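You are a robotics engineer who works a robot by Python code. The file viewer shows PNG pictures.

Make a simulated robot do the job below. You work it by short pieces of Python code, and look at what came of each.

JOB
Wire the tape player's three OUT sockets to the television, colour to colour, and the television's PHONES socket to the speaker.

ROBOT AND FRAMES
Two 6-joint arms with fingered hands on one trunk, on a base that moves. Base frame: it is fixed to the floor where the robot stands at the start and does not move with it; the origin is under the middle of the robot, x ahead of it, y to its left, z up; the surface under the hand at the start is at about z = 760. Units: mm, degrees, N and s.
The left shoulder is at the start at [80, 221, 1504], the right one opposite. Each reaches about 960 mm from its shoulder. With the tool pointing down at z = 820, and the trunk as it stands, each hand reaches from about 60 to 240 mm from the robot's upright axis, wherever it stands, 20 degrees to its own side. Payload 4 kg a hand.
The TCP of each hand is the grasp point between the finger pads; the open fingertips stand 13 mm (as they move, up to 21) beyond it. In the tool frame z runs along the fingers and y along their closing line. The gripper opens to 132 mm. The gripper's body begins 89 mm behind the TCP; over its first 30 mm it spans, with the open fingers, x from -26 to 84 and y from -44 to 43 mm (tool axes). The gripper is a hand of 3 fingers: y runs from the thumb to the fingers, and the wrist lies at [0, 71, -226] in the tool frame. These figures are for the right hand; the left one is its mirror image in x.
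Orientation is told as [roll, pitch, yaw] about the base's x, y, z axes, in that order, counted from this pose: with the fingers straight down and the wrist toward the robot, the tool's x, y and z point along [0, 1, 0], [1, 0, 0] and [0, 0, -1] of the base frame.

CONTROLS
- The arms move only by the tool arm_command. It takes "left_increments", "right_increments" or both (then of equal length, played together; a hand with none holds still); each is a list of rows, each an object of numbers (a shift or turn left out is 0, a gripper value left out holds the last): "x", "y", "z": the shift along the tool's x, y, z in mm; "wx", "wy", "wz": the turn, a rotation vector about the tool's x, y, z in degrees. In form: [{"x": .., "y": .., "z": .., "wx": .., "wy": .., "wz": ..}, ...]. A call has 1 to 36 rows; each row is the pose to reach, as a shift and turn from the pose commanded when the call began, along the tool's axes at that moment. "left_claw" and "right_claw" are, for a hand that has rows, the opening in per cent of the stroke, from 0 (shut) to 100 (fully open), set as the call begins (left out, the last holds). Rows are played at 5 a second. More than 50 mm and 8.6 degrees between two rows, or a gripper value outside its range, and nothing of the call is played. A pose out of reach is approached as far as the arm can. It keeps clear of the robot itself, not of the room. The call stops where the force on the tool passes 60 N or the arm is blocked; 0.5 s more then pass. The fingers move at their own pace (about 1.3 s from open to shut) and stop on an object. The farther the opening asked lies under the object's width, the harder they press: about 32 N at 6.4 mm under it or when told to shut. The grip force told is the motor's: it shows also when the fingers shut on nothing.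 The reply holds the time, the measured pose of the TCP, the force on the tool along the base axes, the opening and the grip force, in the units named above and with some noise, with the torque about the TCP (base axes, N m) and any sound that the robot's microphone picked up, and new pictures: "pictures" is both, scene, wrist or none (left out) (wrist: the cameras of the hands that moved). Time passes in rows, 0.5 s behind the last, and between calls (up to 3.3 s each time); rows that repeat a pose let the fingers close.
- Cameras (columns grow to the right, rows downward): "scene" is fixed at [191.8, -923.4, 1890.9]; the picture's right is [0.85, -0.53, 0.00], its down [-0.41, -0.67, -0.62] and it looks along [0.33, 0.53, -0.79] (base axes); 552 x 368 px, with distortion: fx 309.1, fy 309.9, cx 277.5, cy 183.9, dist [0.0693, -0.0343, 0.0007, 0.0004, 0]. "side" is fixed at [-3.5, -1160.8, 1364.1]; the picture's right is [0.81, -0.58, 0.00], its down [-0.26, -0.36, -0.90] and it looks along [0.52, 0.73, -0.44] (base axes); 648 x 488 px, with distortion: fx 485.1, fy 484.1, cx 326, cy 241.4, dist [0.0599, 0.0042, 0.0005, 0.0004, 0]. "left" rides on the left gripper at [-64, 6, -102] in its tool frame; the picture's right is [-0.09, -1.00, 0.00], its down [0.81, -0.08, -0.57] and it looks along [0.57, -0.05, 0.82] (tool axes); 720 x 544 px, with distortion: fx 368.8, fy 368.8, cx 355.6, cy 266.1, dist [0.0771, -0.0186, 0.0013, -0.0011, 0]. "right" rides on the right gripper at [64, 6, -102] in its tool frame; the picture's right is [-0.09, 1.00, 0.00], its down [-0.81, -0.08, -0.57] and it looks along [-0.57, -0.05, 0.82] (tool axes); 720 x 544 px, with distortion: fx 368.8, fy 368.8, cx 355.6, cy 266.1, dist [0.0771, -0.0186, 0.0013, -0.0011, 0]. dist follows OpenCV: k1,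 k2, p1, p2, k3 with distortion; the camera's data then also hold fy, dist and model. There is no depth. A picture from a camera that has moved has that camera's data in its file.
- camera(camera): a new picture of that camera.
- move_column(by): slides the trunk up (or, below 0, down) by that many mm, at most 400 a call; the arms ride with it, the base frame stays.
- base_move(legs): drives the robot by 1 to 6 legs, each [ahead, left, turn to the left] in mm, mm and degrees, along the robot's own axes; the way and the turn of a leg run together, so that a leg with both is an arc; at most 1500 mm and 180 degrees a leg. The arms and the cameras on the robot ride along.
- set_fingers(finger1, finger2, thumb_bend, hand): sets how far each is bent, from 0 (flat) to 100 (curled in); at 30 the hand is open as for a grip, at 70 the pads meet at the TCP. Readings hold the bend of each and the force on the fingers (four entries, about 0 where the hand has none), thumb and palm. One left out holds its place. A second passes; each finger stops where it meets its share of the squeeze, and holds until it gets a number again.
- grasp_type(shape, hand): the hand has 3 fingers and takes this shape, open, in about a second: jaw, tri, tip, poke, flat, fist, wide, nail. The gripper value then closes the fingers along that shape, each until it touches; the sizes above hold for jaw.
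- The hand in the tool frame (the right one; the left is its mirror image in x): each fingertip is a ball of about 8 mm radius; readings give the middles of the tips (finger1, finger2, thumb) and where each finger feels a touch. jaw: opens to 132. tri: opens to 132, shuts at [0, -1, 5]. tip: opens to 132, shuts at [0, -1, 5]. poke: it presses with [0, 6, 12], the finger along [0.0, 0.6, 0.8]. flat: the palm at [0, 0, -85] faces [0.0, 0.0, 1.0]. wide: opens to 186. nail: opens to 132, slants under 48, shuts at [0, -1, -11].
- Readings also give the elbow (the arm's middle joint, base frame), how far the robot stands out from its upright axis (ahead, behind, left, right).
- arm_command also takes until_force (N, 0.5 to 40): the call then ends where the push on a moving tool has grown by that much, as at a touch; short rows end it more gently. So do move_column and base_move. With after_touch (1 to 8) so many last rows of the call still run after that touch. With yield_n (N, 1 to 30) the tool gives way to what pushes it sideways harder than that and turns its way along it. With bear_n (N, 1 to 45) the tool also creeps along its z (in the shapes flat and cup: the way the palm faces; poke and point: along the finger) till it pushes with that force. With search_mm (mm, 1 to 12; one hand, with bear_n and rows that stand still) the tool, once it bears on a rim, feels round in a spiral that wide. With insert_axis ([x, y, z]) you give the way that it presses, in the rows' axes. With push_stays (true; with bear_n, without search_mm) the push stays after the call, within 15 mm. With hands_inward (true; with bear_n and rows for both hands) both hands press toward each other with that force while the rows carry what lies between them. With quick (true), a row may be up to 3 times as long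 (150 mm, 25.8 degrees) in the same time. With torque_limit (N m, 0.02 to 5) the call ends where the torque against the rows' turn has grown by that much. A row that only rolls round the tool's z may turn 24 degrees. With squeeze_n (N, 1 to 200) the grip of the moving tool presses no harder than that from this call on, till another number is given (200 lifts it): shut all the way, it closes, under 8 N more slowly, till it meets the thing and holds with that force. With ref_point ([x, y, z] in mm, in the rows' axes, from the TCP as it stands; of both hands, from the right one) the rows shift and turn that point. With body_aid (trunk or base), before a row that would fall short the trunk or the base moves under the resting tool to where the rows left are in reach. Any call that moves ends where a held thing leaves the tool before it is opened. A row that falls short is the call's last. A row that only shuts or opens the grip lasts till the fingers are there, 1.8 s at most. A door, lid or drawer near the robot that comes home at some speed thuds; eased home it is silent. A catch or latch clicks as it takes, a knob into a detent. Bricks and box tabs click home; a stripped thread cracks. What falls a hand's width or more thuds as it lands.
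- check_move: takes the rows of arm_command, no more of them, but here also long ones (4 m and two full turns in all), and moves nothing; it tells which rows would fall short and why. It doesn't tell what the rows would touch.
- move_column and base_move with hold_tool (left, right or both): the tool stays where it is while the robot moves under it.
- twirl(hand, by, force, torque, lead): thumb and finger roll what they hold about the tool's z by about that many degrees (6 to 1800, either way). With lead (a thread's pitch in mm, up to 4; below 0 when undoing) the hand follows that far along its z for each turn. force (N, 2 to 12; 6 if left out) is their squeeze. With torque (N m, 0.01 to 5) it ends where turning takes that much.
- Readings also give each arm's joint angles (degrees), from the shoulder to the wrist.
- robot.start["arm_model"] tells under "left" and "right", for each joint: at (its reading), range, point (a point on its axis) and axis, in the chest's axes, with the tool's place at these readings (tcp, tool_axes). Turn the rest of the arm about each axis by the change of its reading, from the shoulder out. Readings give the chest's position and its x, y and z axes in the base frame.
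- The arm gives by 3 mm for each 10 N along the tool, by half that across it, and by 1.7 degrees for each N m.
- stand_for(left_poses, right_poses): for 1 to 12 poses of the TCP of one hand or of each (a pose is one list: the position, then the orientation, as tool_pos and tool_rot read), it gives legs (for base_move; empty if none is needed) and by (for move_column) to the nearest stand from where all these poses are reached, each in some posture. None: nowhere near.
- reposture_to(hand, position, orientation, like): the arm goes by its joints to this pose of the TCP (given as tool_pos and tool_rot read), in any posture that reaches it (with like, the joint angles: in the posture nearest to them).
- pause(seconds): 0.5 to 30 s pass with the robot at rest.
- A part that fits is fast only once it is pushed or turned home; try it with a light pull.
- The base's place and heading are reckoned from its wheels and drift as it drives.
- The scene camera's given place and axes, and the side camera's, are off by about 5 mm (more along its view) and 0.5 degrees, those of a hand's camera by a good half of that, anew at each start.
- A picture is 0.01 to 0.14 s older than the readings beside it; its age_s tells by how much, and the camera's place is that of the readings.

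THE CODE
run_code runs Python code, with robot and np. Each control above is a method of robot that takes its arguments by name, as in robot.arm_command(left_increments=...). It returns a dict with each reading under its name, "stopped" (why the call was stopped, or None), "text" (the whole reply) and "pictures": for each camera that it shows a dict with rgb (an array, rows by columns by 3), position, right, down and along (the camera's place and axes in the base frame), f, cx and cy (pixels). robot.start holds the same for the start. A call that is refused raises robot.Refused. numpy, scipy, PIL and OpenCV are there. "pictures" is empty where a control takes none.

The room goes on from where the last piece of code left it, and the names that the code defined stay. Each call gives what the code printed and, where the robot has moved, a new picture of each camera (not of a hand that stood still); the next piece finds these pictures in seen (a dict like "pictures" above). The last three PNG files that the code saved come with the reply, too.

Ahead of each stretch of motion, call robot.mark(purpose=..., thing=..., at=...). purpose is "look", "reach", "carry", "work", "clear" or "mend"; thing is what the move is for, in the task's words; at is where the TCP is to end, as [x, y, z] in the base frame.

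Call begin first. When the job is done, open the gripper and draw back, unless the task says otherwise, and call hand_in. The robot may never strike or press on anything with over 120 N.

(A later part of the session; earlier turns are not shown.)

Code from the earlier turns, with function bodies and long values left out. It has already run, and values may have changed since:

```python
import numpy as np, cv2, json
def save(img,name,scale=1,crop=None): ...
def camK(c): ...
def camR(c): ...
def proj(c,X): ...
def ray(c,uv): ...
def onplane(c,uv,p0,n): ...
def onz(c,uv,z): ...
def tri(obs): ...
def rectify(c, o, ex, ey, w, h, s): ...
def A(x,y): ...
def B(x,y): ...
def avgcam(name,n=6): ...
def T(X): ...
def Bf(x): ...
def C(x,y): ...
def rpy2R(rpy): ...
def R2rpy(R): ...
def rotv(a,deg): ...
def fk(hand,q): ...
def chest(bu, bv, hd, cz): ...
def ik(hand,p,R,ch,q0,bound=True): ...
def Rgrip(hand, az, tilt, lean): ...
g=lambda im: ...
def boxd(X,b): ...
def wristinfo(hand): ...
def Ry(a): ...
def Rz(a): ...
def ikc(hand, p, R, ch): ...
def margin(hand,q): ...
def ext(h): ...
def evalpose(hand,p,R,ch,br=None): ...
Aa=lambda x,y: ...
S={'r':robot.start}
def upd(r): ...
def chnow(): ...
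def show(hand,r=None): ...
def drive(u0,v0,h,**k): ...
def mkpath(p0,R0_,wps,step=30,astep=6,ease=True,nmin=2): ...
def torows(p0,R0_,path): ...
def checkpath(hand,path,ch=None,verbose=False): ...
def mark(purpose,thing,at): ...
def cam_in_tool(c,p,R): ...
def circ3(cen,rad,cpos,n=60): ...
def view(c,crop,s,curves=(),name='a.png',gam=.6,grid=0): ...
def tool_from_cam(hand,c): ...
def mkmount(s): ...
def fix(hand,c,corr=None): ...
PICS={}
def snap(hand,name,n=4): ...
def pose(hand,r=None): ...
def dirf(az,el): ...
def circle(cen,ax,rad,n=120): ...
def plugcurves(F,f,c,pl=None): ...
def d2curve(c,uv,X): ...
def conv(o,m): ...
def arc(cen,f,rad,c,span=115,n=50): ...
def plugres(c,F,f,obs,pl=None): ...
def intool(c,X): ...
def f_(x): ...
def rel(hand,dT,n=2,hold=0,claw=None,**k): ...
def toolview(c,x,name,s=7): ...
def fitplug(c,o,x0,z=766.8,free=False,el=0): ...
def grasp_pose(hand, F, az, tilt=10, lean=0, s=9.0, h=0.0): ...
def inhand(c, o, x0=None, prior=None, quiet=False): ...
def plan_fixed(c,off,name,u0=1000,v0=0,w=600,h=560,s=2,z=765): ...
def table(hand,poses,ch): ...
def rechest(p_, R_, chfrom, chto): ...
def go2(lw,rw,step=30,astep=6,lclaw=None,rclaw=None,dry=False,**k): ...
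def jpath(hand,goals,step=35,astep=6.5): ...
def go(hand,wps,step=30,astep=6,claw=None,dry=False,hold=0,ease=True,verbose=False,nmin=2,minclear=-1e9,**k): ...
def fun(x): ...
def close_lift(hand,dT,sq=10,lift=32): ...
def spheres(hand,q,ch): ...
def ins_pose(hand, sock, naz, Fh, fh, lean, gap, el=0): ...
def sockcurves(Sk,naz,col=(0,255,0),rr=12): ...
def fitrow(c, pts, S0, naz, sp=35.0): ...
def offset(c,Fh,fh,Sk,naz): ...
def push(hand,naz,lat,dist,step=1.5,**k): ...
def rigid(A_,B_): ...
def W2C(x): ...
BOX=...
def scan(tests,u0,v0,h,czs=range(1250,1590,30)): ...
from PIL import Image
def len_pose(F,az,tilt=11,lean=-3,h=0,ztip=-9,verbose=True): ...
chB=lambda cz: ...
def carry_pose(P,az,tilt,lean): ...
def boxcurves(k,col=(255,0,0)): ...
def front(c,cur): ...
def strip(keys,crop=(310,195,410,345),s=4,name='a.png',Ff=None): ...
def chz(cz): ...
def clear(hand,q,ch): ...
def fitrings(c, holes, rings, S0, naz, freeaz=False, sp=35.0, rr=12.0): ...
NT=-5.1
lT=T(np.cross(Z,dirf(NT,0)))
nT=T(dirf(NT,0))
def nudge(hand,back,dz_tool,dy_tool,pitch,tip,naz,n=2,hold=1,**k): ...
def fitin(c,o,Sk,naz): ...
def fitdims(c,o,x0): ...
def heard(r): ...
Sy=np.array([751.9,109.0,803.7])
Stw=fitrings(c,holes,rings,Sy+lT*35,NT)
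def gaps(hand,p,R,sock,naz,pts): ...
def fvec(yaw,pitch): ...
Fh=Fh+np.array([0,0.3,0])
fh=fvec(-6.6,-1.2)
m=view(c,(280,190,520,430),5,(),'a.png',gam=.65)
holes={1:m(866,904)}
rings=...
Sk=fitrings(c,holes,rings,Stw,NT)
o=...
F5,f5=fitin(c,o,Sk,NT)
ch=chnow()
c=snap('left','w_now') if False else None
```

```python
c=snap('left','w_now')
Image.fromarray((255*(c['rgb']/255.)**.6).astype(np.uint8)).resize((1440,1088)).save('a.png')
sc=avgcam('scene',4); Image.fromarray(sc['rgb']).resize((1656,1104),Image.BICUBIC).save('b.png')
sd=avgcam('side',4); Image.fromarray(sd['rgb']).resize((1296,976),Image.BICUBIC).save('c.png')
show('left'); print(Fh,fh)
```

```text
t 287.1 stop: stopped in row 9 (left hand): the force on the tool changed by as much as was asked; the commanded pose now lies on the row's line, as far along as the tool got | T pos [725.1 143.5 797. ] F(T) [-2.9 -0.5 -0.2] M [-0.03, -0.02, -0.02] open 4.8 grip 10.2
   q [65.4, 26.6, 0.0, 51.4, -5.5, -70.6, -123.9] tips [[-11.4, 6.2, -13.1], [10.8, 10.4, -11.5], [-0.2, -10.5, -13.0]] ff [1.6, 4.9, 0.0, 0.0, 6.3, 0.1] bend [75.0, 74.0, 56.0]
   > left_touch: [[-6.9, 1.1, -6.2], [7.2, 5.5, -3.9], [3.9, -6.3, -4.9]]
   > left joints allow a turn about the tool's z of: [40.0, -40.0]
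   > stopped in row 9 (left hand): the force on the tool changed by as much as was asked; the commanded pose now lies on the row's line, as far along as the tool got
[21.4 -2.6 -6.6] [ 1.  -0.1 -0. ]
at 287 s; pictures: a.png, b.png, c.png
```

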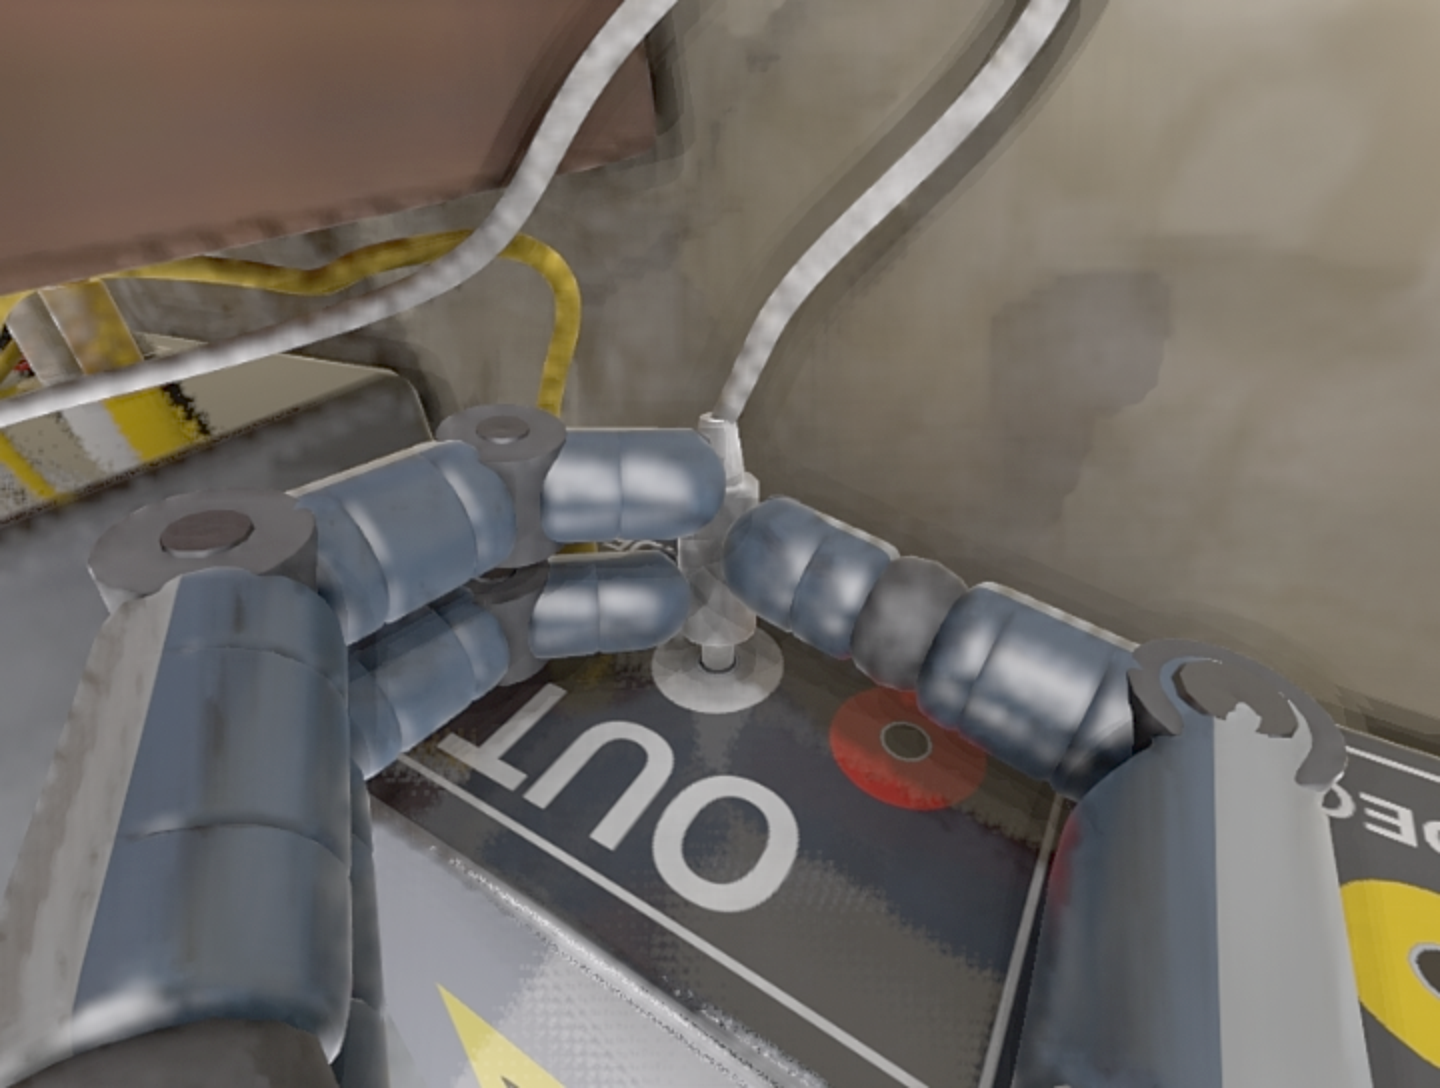

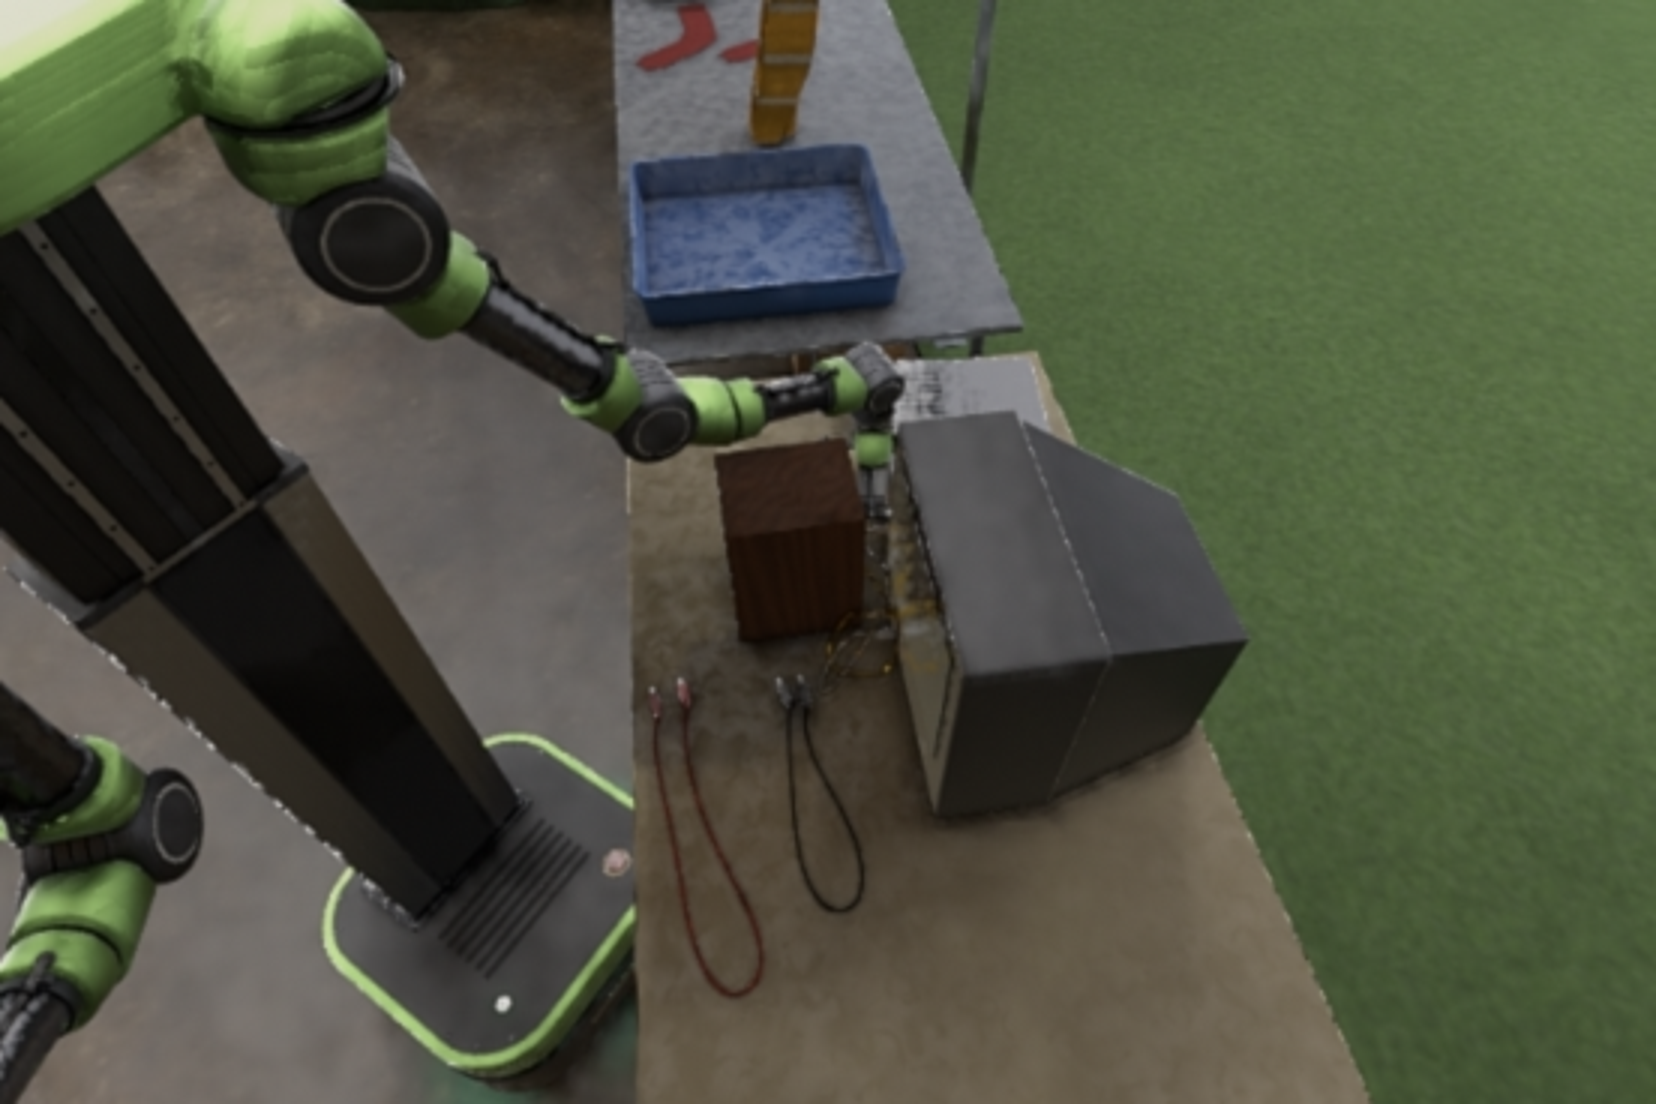

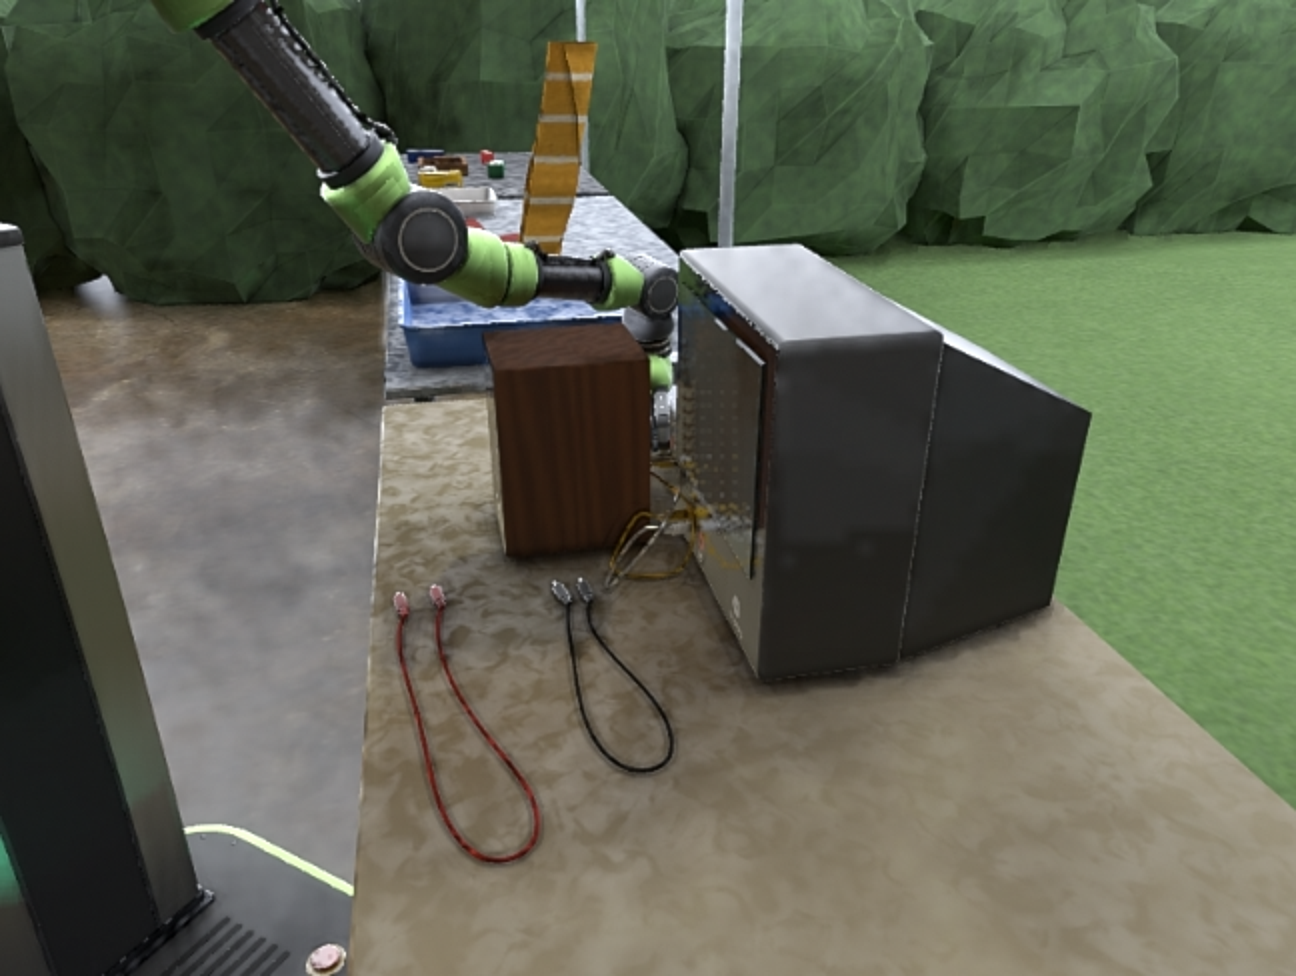

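```python
p0,R0=pose('left'); pT=T(p0); nTT=T(nT); print(pT,nTT, chnow()[0])
Fh=np.array([21.9,-3.2,-5.8]); fh=fvec(-5,-10.6)
def lowpt(R,Fh,fh):
    zs=[]
    for s_,r_ in ((0,6.5),(-27.1,6.5),(-37.4,3.1),(10,2.4)):
        q=R@(Fh+fh*s_); a=R@fh; zs.append(q[2]-r_*np.sqrt(1-a[2]**2))
    return min(zs)
for az in (35,45,55):
    R=Rgrip('left',az,-2,0); print(az,'low',lowpt(R,Fh,fh))
Rf=Rgrip('left',45,-2,0)
wps=[(pT-nTT*11,R0),(np.array([703,172,790]),Rgrip('left',2,0,-31)),(np.array([678,232,781]),Rgrip('left',26,-1,-20)),(np.array([660,275,773]),Rf)]
go('left',wps,step=14,astep=4,dry=True,verbose=True)
ch=chnow()
for tl in (4,6,8,10):
  for ln in (-31,-37):
    p_,R_=ins_pose('left',Stw,NT,np.array([20,-2,-6+20*np.tan(np.radians(tl))]),fvec(-4,tl),ln,0); table('left',[((tl,ln),p_,R_)],ch)
for az in (35,45,55):
    p_,R_=grasp_pose('left',np.array([660,275,0])+T(dirf(az,0))*21,az-4,6,0); table('left',[(az,p_,R_)],ch)
```

```text
[726.2 142.1 798.2] [1.  0.3 0. ] [ -16.  -137.3 1453.5]
35 low -5.450565635420415
45 low -5.450565635420415
55 low -5.450565635420415
0 [718.3 139.2 798.2] [  64.9   25.1    0.    53.7   -5.6  -71.2 -123.3] 674 (8.3, 'spk', 'knuckle')
1 [714.6 141.6 797.6] [  65.2   24.5    0.    54.5   -6.2  -72.1 -121.2] 672 (6.3, 'spk', 'knuckle')
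2 [711.2 150.8 795.2] [  66.2   24.7    0.    53.8   -7.1  -72.6 -118.4] 674 (8.7, 'spk', 'knuckle')
3 [706.7 162.5 792.1] [  67.5   25.     0.    52.8   -7.9  -73.  -115.9] 676 (15.2, 'spk', 'knuckle')
4 [702.6 173.  789.8] [  68.6   25.2    0.    52.1   -8.8  -73.5 -113.2] 678 (22.8, 'spk', 'knuckle')
5 [698.8 182.1 788.2] [  69.1   24.6    0.    53.   -10.6  -74.1 -110. ] 675 (22.8, 'table', 'thumbdip')
6 [695.  191.4 786.8] [  69.7   24.1    0.    53.9  -12.4  -74.7 -106.7] 674 (22.5, 'table', 'thumbdip')
7 [691.2 200.5 785.5] [  70.1   23.6    0.    54.5  -14.2  -75.4 -103.5] 672 (22.3, 'table', 'thumbdip')
8 [687.4 209.5 784.3] [  70.6   23.2    0.    55.1  -15.9  -76.1 -100.3] 671 (22.2, 'table', 'thumbdip')
9 [683.8 218.1 783.1] [ 71.   22.9   0.   55.5 -17.6 -76.8 -97. ] 670 (22.2, 'table', 'thumbdip')
10 [680.5 226.1 781.9] [ 71.3  22.7   0.   55.7 -19.3 -77.6 -93.6] 669 (22.2, 'table', 'thumbdip')
11 [677.4 233.4 780.8] [ 71.3  22.7   0.   55.6 -21.1 -78.5 -90.2] 670 (22.2, 'table', 'thumbdip')
12 [674.6 240.2 779.6] [ 70.9  23.3   0.   54.5 -23.8 -79.7 -86.9] 672 (22.9, 'table', 'thumbdip')
13 [671.8 246.8 778.4] [ 70.5  24.    0.   53.1 -26.4 -80.9 -83.5] 675 (23.6, 'table', 'thumbdip')
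14 [669.2 253.1 777.3] [ 70.1  24.9   0.   51.2 -28.8 -82.1 -80.1] 679 (24.3, 'table', 'thumbdip')
15 [666.7 259.  776.2] [ 69.6  26.1   0.   49.  -31.2 -83.3 -76.7] 684 (25.0, 'table', 'thumbdip')
16 [664.4 264.6 775.2] [ 69.1  27.4   0.   46.2 -33.3 -84.5 -73.1] 689 (25.6, 'table', 'thumbdip')
17 [662.2 269.8 774.1] [ 68.7  29.    0.   42.9 -35.4 -85.5 -69.3] 695 (23.9, 'table', 'dip')
18 [660.7 273.4 773.3] [ 68.3  30.5   0.   39.8 -36.8 -86.2 -66.3] 700 (21.9, 'table', 'dip')
19 [660. 275. 773.] [ 68.1  31.3   0.   38.2 -37.4 -86.5 -64.8] 702 (21.0, 'table', 'dip')
path n 20 margin 28.5 Dmax 702 clear (6.3, 'spk', 'knuckle') maxdq 3.8 end q [ 68.1  31.3   0.   38.2 -37.4 -86.5 -64.8]
   (4, -31) [  65.    25.8    0.    52.5   -5.2  -69.  -118.7] m 42 D 677 (1.7, 'tape', 'dip')
   (4, -37) [  67.1   29.1    0.    45.8    0.6  -68.6 -122.2] m 40 D 690 (1.8, 'tape', 'dip')
   (6, -31) [  65.4   24.3    0.    54.7   -4.4  -68.3 -118.1] m 42 D 672 (2.3, 'tape', 'dip')
   (6, -37) [  67.5   27.5    0.    48.3    1.5  -68.2 -121.6] m 39 D 685 (2.3, 'tape', 'dip')
   (8, -31) [  65.8   23.     0.    56.6   -3.6  -67.5 -117.5] m 41 D 667 (2.9, 'tape', 'dip')
   (8, -37) [  67.9   26.     0.    50.6    2.3  -67.6 -121. ] m 39 D 681 (2.9, 'tape', 'dip')
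   (10, -31) [  66.2   21.6    0.    58.5   -2.8  -66.6 -116.9] m 41 D 663 (3.5, 'tape', 'dip')
   (10, -37) [  68.3   24.6    0.    52.7    3.1  -66.9 -120.4] m 39 D 676 (3.5, 'tape', 'dip')
   35 [ 67.4  21.2   0.   52.  -42.1 -75.6 -71.5] m 39 D 678 (6.3, 'table', 'dip')
   45 [ 67.2  24.1   0.   47.5 -40.7 -80.8 -62.9] m 34 D 687 (6.3, 'table', 'dip')
   55 [ 67.2  27.3   0.   42.2 -38.4 -85.2 -54.3] m 30 D 696 (6.2, 'table', 'dip')
at 287 s; pictures: none, as the robot has not moved
```

```python
mark('mend','white plug (slipped in the fingers): set it down to grip anew',[662,272,768])
Rf=Rgrip('left',42,0,0)
wps=[(pT-nTT*5,R0),(pT-nTT*11+[0,1,0],R0),(np.array([703,172,788]),Rgrip('left',2,0,-31)),(np.array([679,232,778]),Rgrip('left',25,0,-19)),(np.array([662,272,770]),Rf)]
r=go('left',wps,step=12,astep=4,hold=1)
print(heard(r))
c=snap('left','w_sd'); view(c,(150,100,570,420),3,plugcurves(c['tool'][0]+c['tool'][1]@Fh,c['tool'][1]@fh,c))
```

```text
path n 20 margin 30.1 Dmax 696 clear (6.3, 'spk', 'knuckle') maxdq 3.7 end q [ 67.4  28.6   0.   42.2 -38.6 -84.9 -66. ]
t 291.5 stop: None | T pos [662.4 273.8 769.1] F(T) [-0.7  0.   0.1] M [0.0, 0.0, -0.05] open 1.1 grip 10.2
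   q [67.9, 28.5, 0.0, 42.7, -38.5, -85.0, -66.7] tips [[-11.9, 4.8, -12.6], [12.5, 10.4, -9.9], [0.1, -10.6, -12.6]] ff [0.1, 7.2, 0.1, 0.0, 7.4, 0.1] bend [77.0, 73.0, 58.0]
   > left_touch: [-, [6.6, 5.7, -2.7], [4.8, -7.5, -3.4]]
   > left joints allow a turn about the tool's z of: [90.0, -30.0]
[]
at 292 s; pictures: scene, left, side, a.png
```

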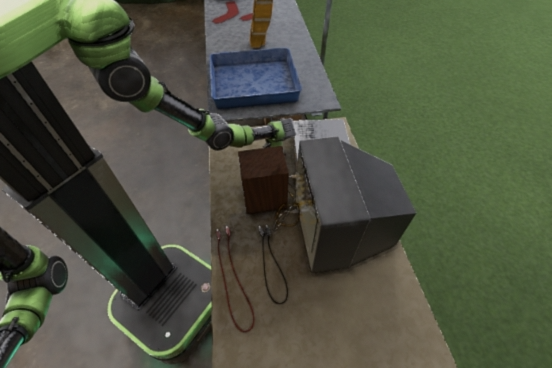

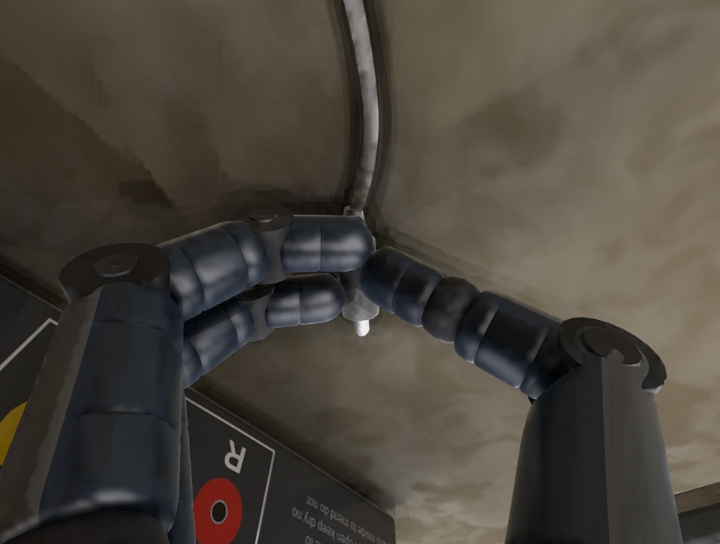

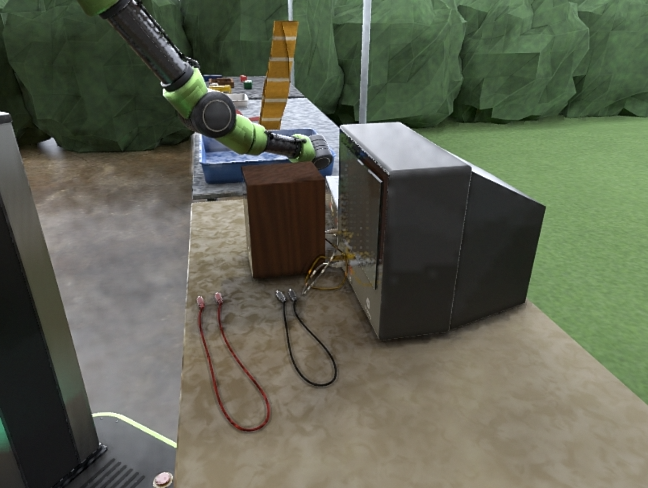

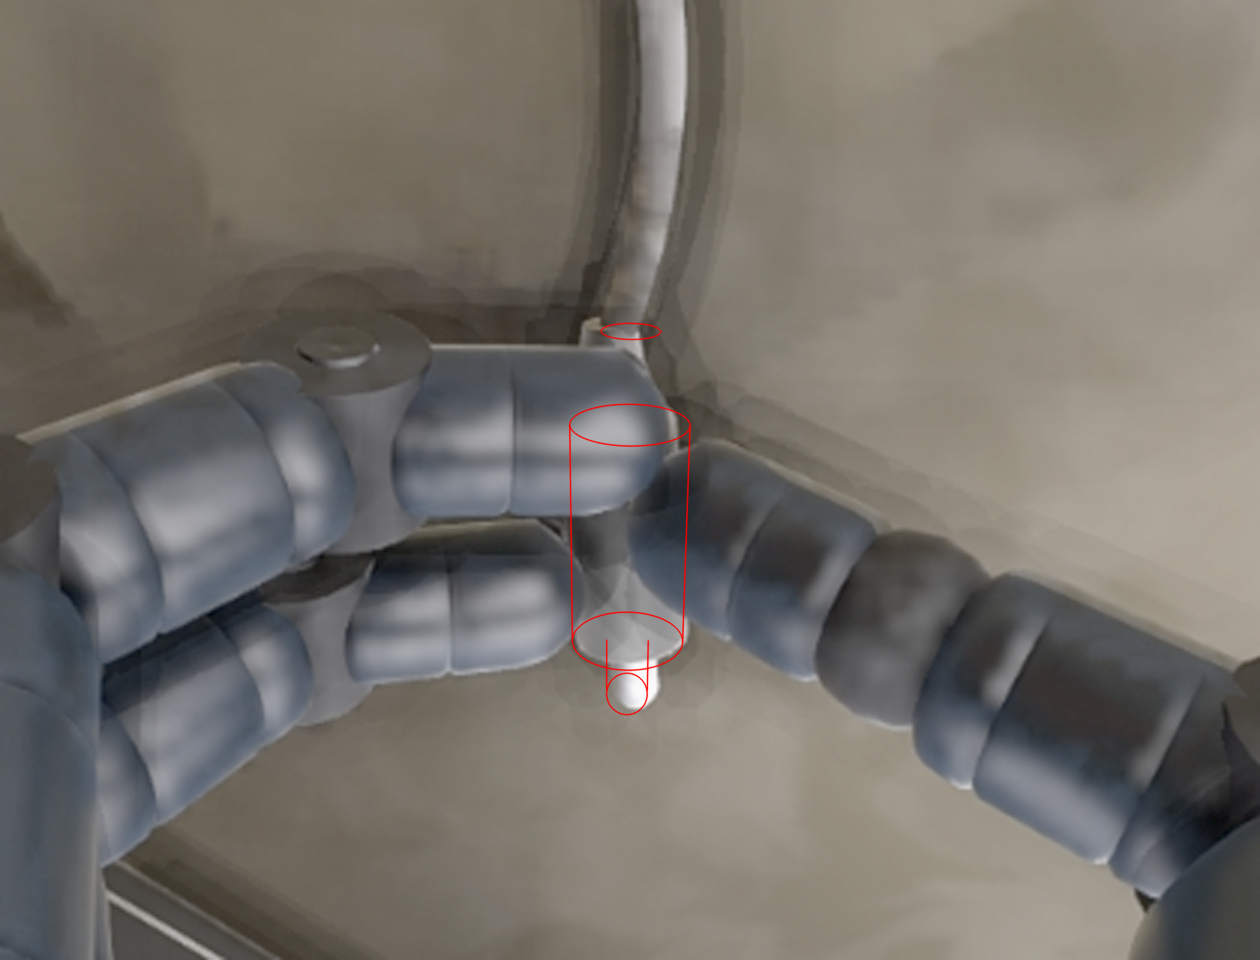

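```python
r=rel('left',[0,0,-5],n=3,until_force=1.5)
r=rel('left',[0,0,0],n=1,hold=3,claw=17)
c=snap('left','w_sd2'); f=view(c,(270,160,450,350),6,plugcurves(c['tool'][0]+c['tool'][1]@Fh,c['tool'][1]@fh,c))
```

```text
t 292.7 stop: None | T pos [661.8 273.8 765.9] F(T) [0.9 0.3 1.2] M [-0.02, -0.04, 0.02] open 1.0 grip 10.1
   q [67.9, 29.2, 0.0, 40.7, -38.6, -84.0, -65.8] tips [[-11.9, 4.8, -12.6], [12.5, 10.4, -9.9], [0.1, -10.6, -12.6]] ff [0.0, 6.9, 0.1, 0.1, 7.6, 0.0] bend [77.0, 73.0, 58.0]
   > left_touch: [-, [5.7, 4.6, -2.3], [4.1, -6.7, -3.8]]
   > left joints allow a turn about the tool's z of: [90.0, -20.0]
t 294.4 stop: None | T pos [661.5 273.5 765.4] F(T) [-0.5  0.3  0.8] M [-0.01, -0.04, -0.03] open 22.6 grip 0.1
   q [67.9, 29.2, 0.0, 40.7, -38.6, -84.0, -65.8] tips [[-12.5, 18.7, -11.0], [12.4, 18.9, -11.3], [-0.2, -19.6, -12.2]] ff [0.1, 0.0, 0.1, 0.1, 0.0, 0.1] bend [69.0, 69.0, 48.0]
   > left_mean force: [0.21, -0.01, 0.31]
   > right_mean force: [-0.05, -0.15, 0.05]
   > left joints allow a turn about the tool's z of: [90.0, -20.0]
at 294 s; pictures: scene, left, side, a.png
```

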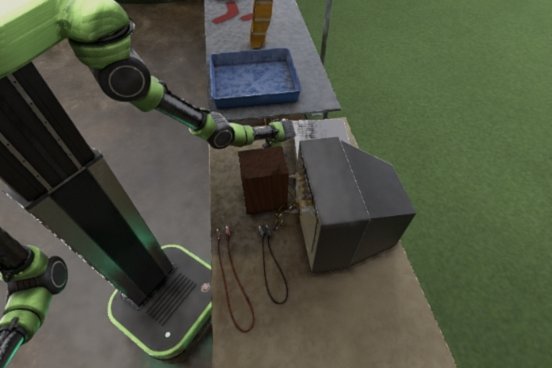

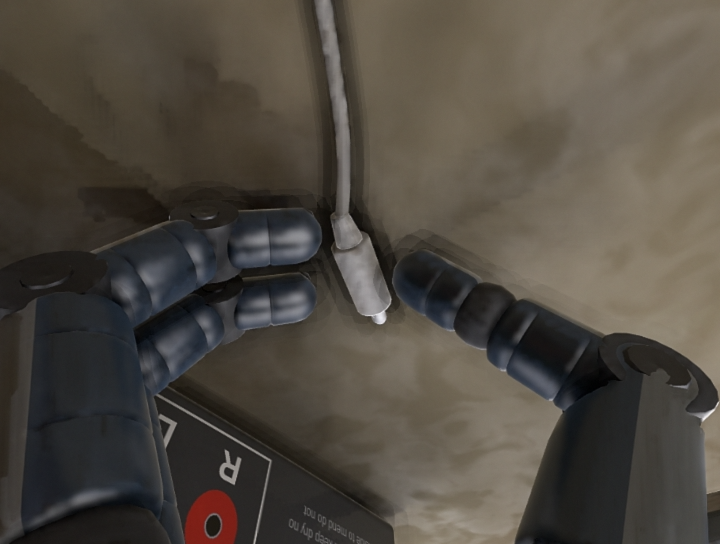

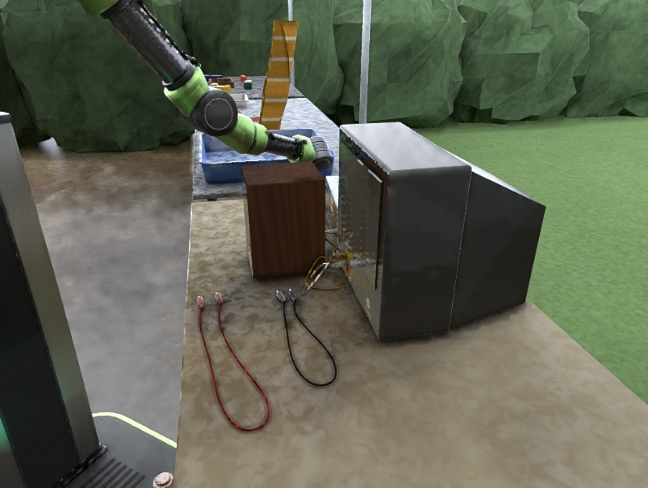

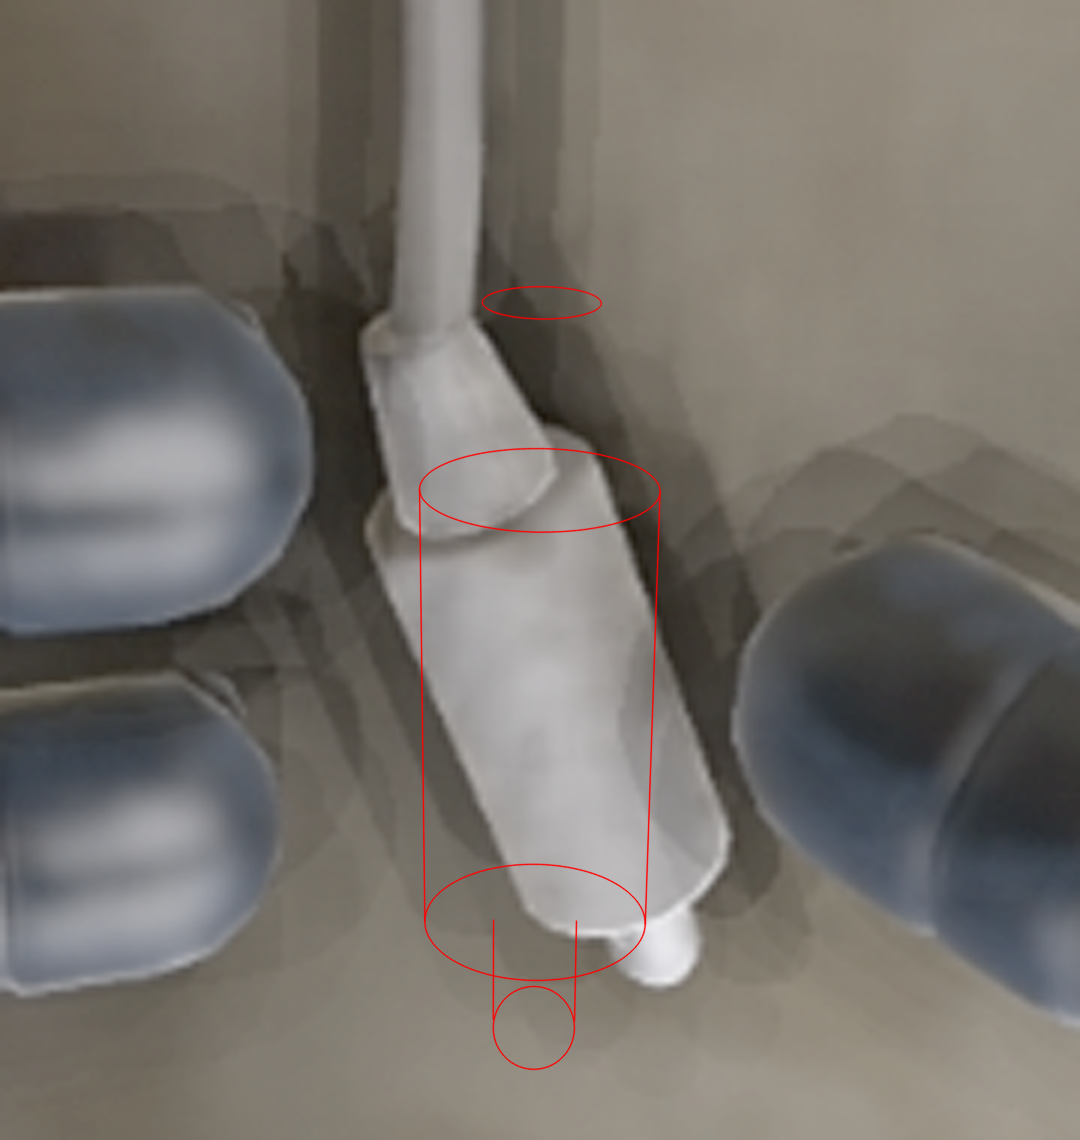

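```python
o={'S':[f(382,575),f(450,735),f(518,890),f(603,475),f(665,645),f(722,805)],'F':[f(540,922),f(590,936),f(690,902),f(718,870)],'B':[f(385,558),f(440,572),f(590,500)][:0],'T':[f(660,985),f(700,945),f(625,968)],'E':[f(385,356),f(420,352)]}
F,az,el=fitplug(c,o,[676,288,60])
F2,az2,el2=fitplug(c,o,[676,288,60],free=True)
view(c,(270,160,450,350),6,plugcurves(Bf(F),dirf(az,0),c)+[(x,(0,255,0)) for x,_ in plugcurves(Bf(F2),dirf(az2,el2),c)])
print(T(c['tool'][0]))
ch=chnow()
for tl in (6,8,10):
    p_,R_=grasp_pose('left',F,az-4,tl,-1,s=9); print(p_); table('left',[(tl,p_,R_)],ch)
    for ln in (-31,-37):
        p_,R_=ins_pose('left',Stw,NT,np.array([20,-2,-6+20*np.tan(np.radians(tl))]),fvec(-4,tl),ln,14); table('left',[((tl,ln),p_,R_)],ch)
```

```text
plug F [670.  292.6 766.8] az 65.9 el 0.0 maxres 0.43
plug F [669.4 291.7 767.9] az 65.6 el -1.4 maxres 0.32
[660.8 272.7 765.2]
[661.4 274.8 758.8]
   6 [ 67.7  30.6   0.   36.8 -34.2 -88.7 -45.2] m 26 D 704 (6.6, 'table', 'dip')
   (6, -31) [  66.2   21.8    0.    58.6   -4.2  -69.7 -119. ] m 41 D 662 (8.1, 'spk', 'knuckle')
   (6, -37) [  68.4   24.8    0.    52.8    1.6  -69.9 -122.4] m 39 D 676 (11.2, 'spk', 'knuckle')
[661.6 275.2 759.4]
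   8 [ 67.2  28.8   0.   39.7 -35.1 -88.8 -44.2] m 26 D 700 (6.7, 'table', 'dip')
   (8, -31) [  66.6   20.5    0.    60.4   -3.4  -68.8 -118.5] m 40 D 658 (6.6, 'spk', 'knuckle')
   (8, -37) [  68.8   23.4    0.    54.8    2.4  -69.2 -121.8] m 38 D 672 (9.7, 'spk', 'knuckle')
[661.8 275.6 760. ]
   10 [ 66.7  27.3   0.   42.3 -36.1 -88.8 -43.1] m 26 D 696 (6.8, 'table', 'dip')
   (10, -31) [  67.    19.2    0.    62.1   -2.6  -67.8 -117.9] m 40 D 654 (5.0, 'spk', 'knuckle')
   (10, -37) [  69.2   22.     0.    56.7    3.3  -68.4 -121.2] m 38 D 667 (8.2, 'spk', 'knuckle')
at 294 s; pictures: a.png
```

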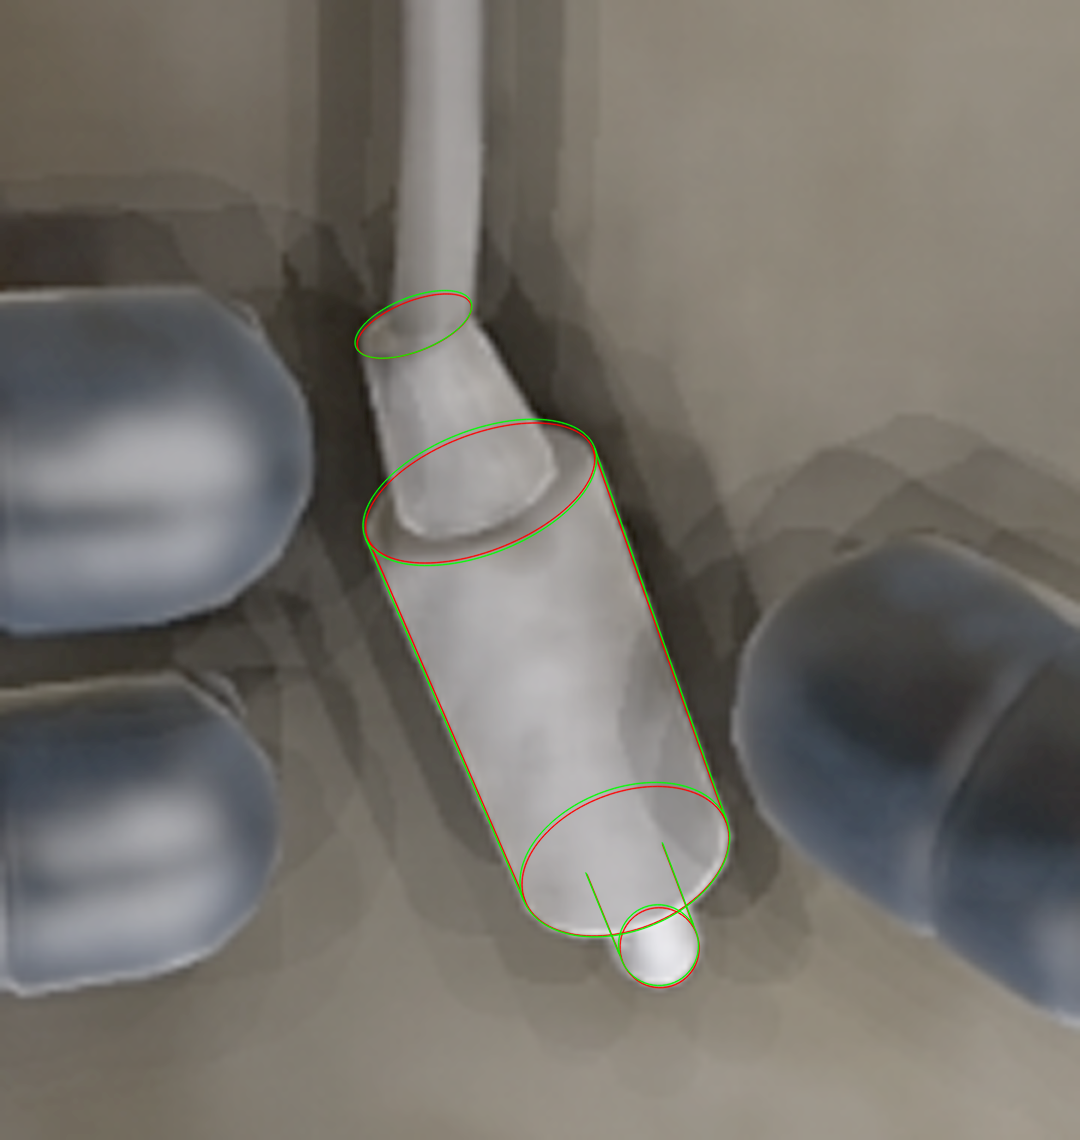

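```python
pg,Rg=grasp_pose('left',F,az-4,9,-1.3,s=9)
mark('mend','white plug: grip anew',pg)
r=go('left',[(pg+[0,0,3.5],Rg)],step=10,astep=5,hold=1)
c=snap('left','w_rg'); f=view(c,(270,180,450,340),6,plugcurves(Bf(F),dirf(az,0),c)); print(pg,T(c['tool'][0]))
```

```text
path n 7 margin 25.4 Dmax 699 clear (10.3, 'table', 'dip') maxdq 3.7 end q [ 67.1  27.3   0.   42.9 -35.4 -89.6 -44.4]
t 296.3 stop: None | T pos [662.4 276.8 762.2] F(T) [ 0.2 -0.6  0.1] M [0.02, -0.01, 0.02] open 22.6 grip 0.0
   q [67.6, 26.9, 0.0, 43.8, -35.5, -89.3, -45.2] tips [[-12.5, 18.7, -11.0], [12.4, 18.9, -11.3], [-0.2, -19.6, -12.2]] ff [0.0, 0.0, 0.0, 0.0, 0.0, 0.1] bend [69.0, 69.0, 48.0]
   > left joints allow a turn about the tool's z of: [110.0, -230.0]
[661.7 275.4 759.6] [661.8 274.9 762.8]
at 296 s; pictures: scene, left, side, a.png
```

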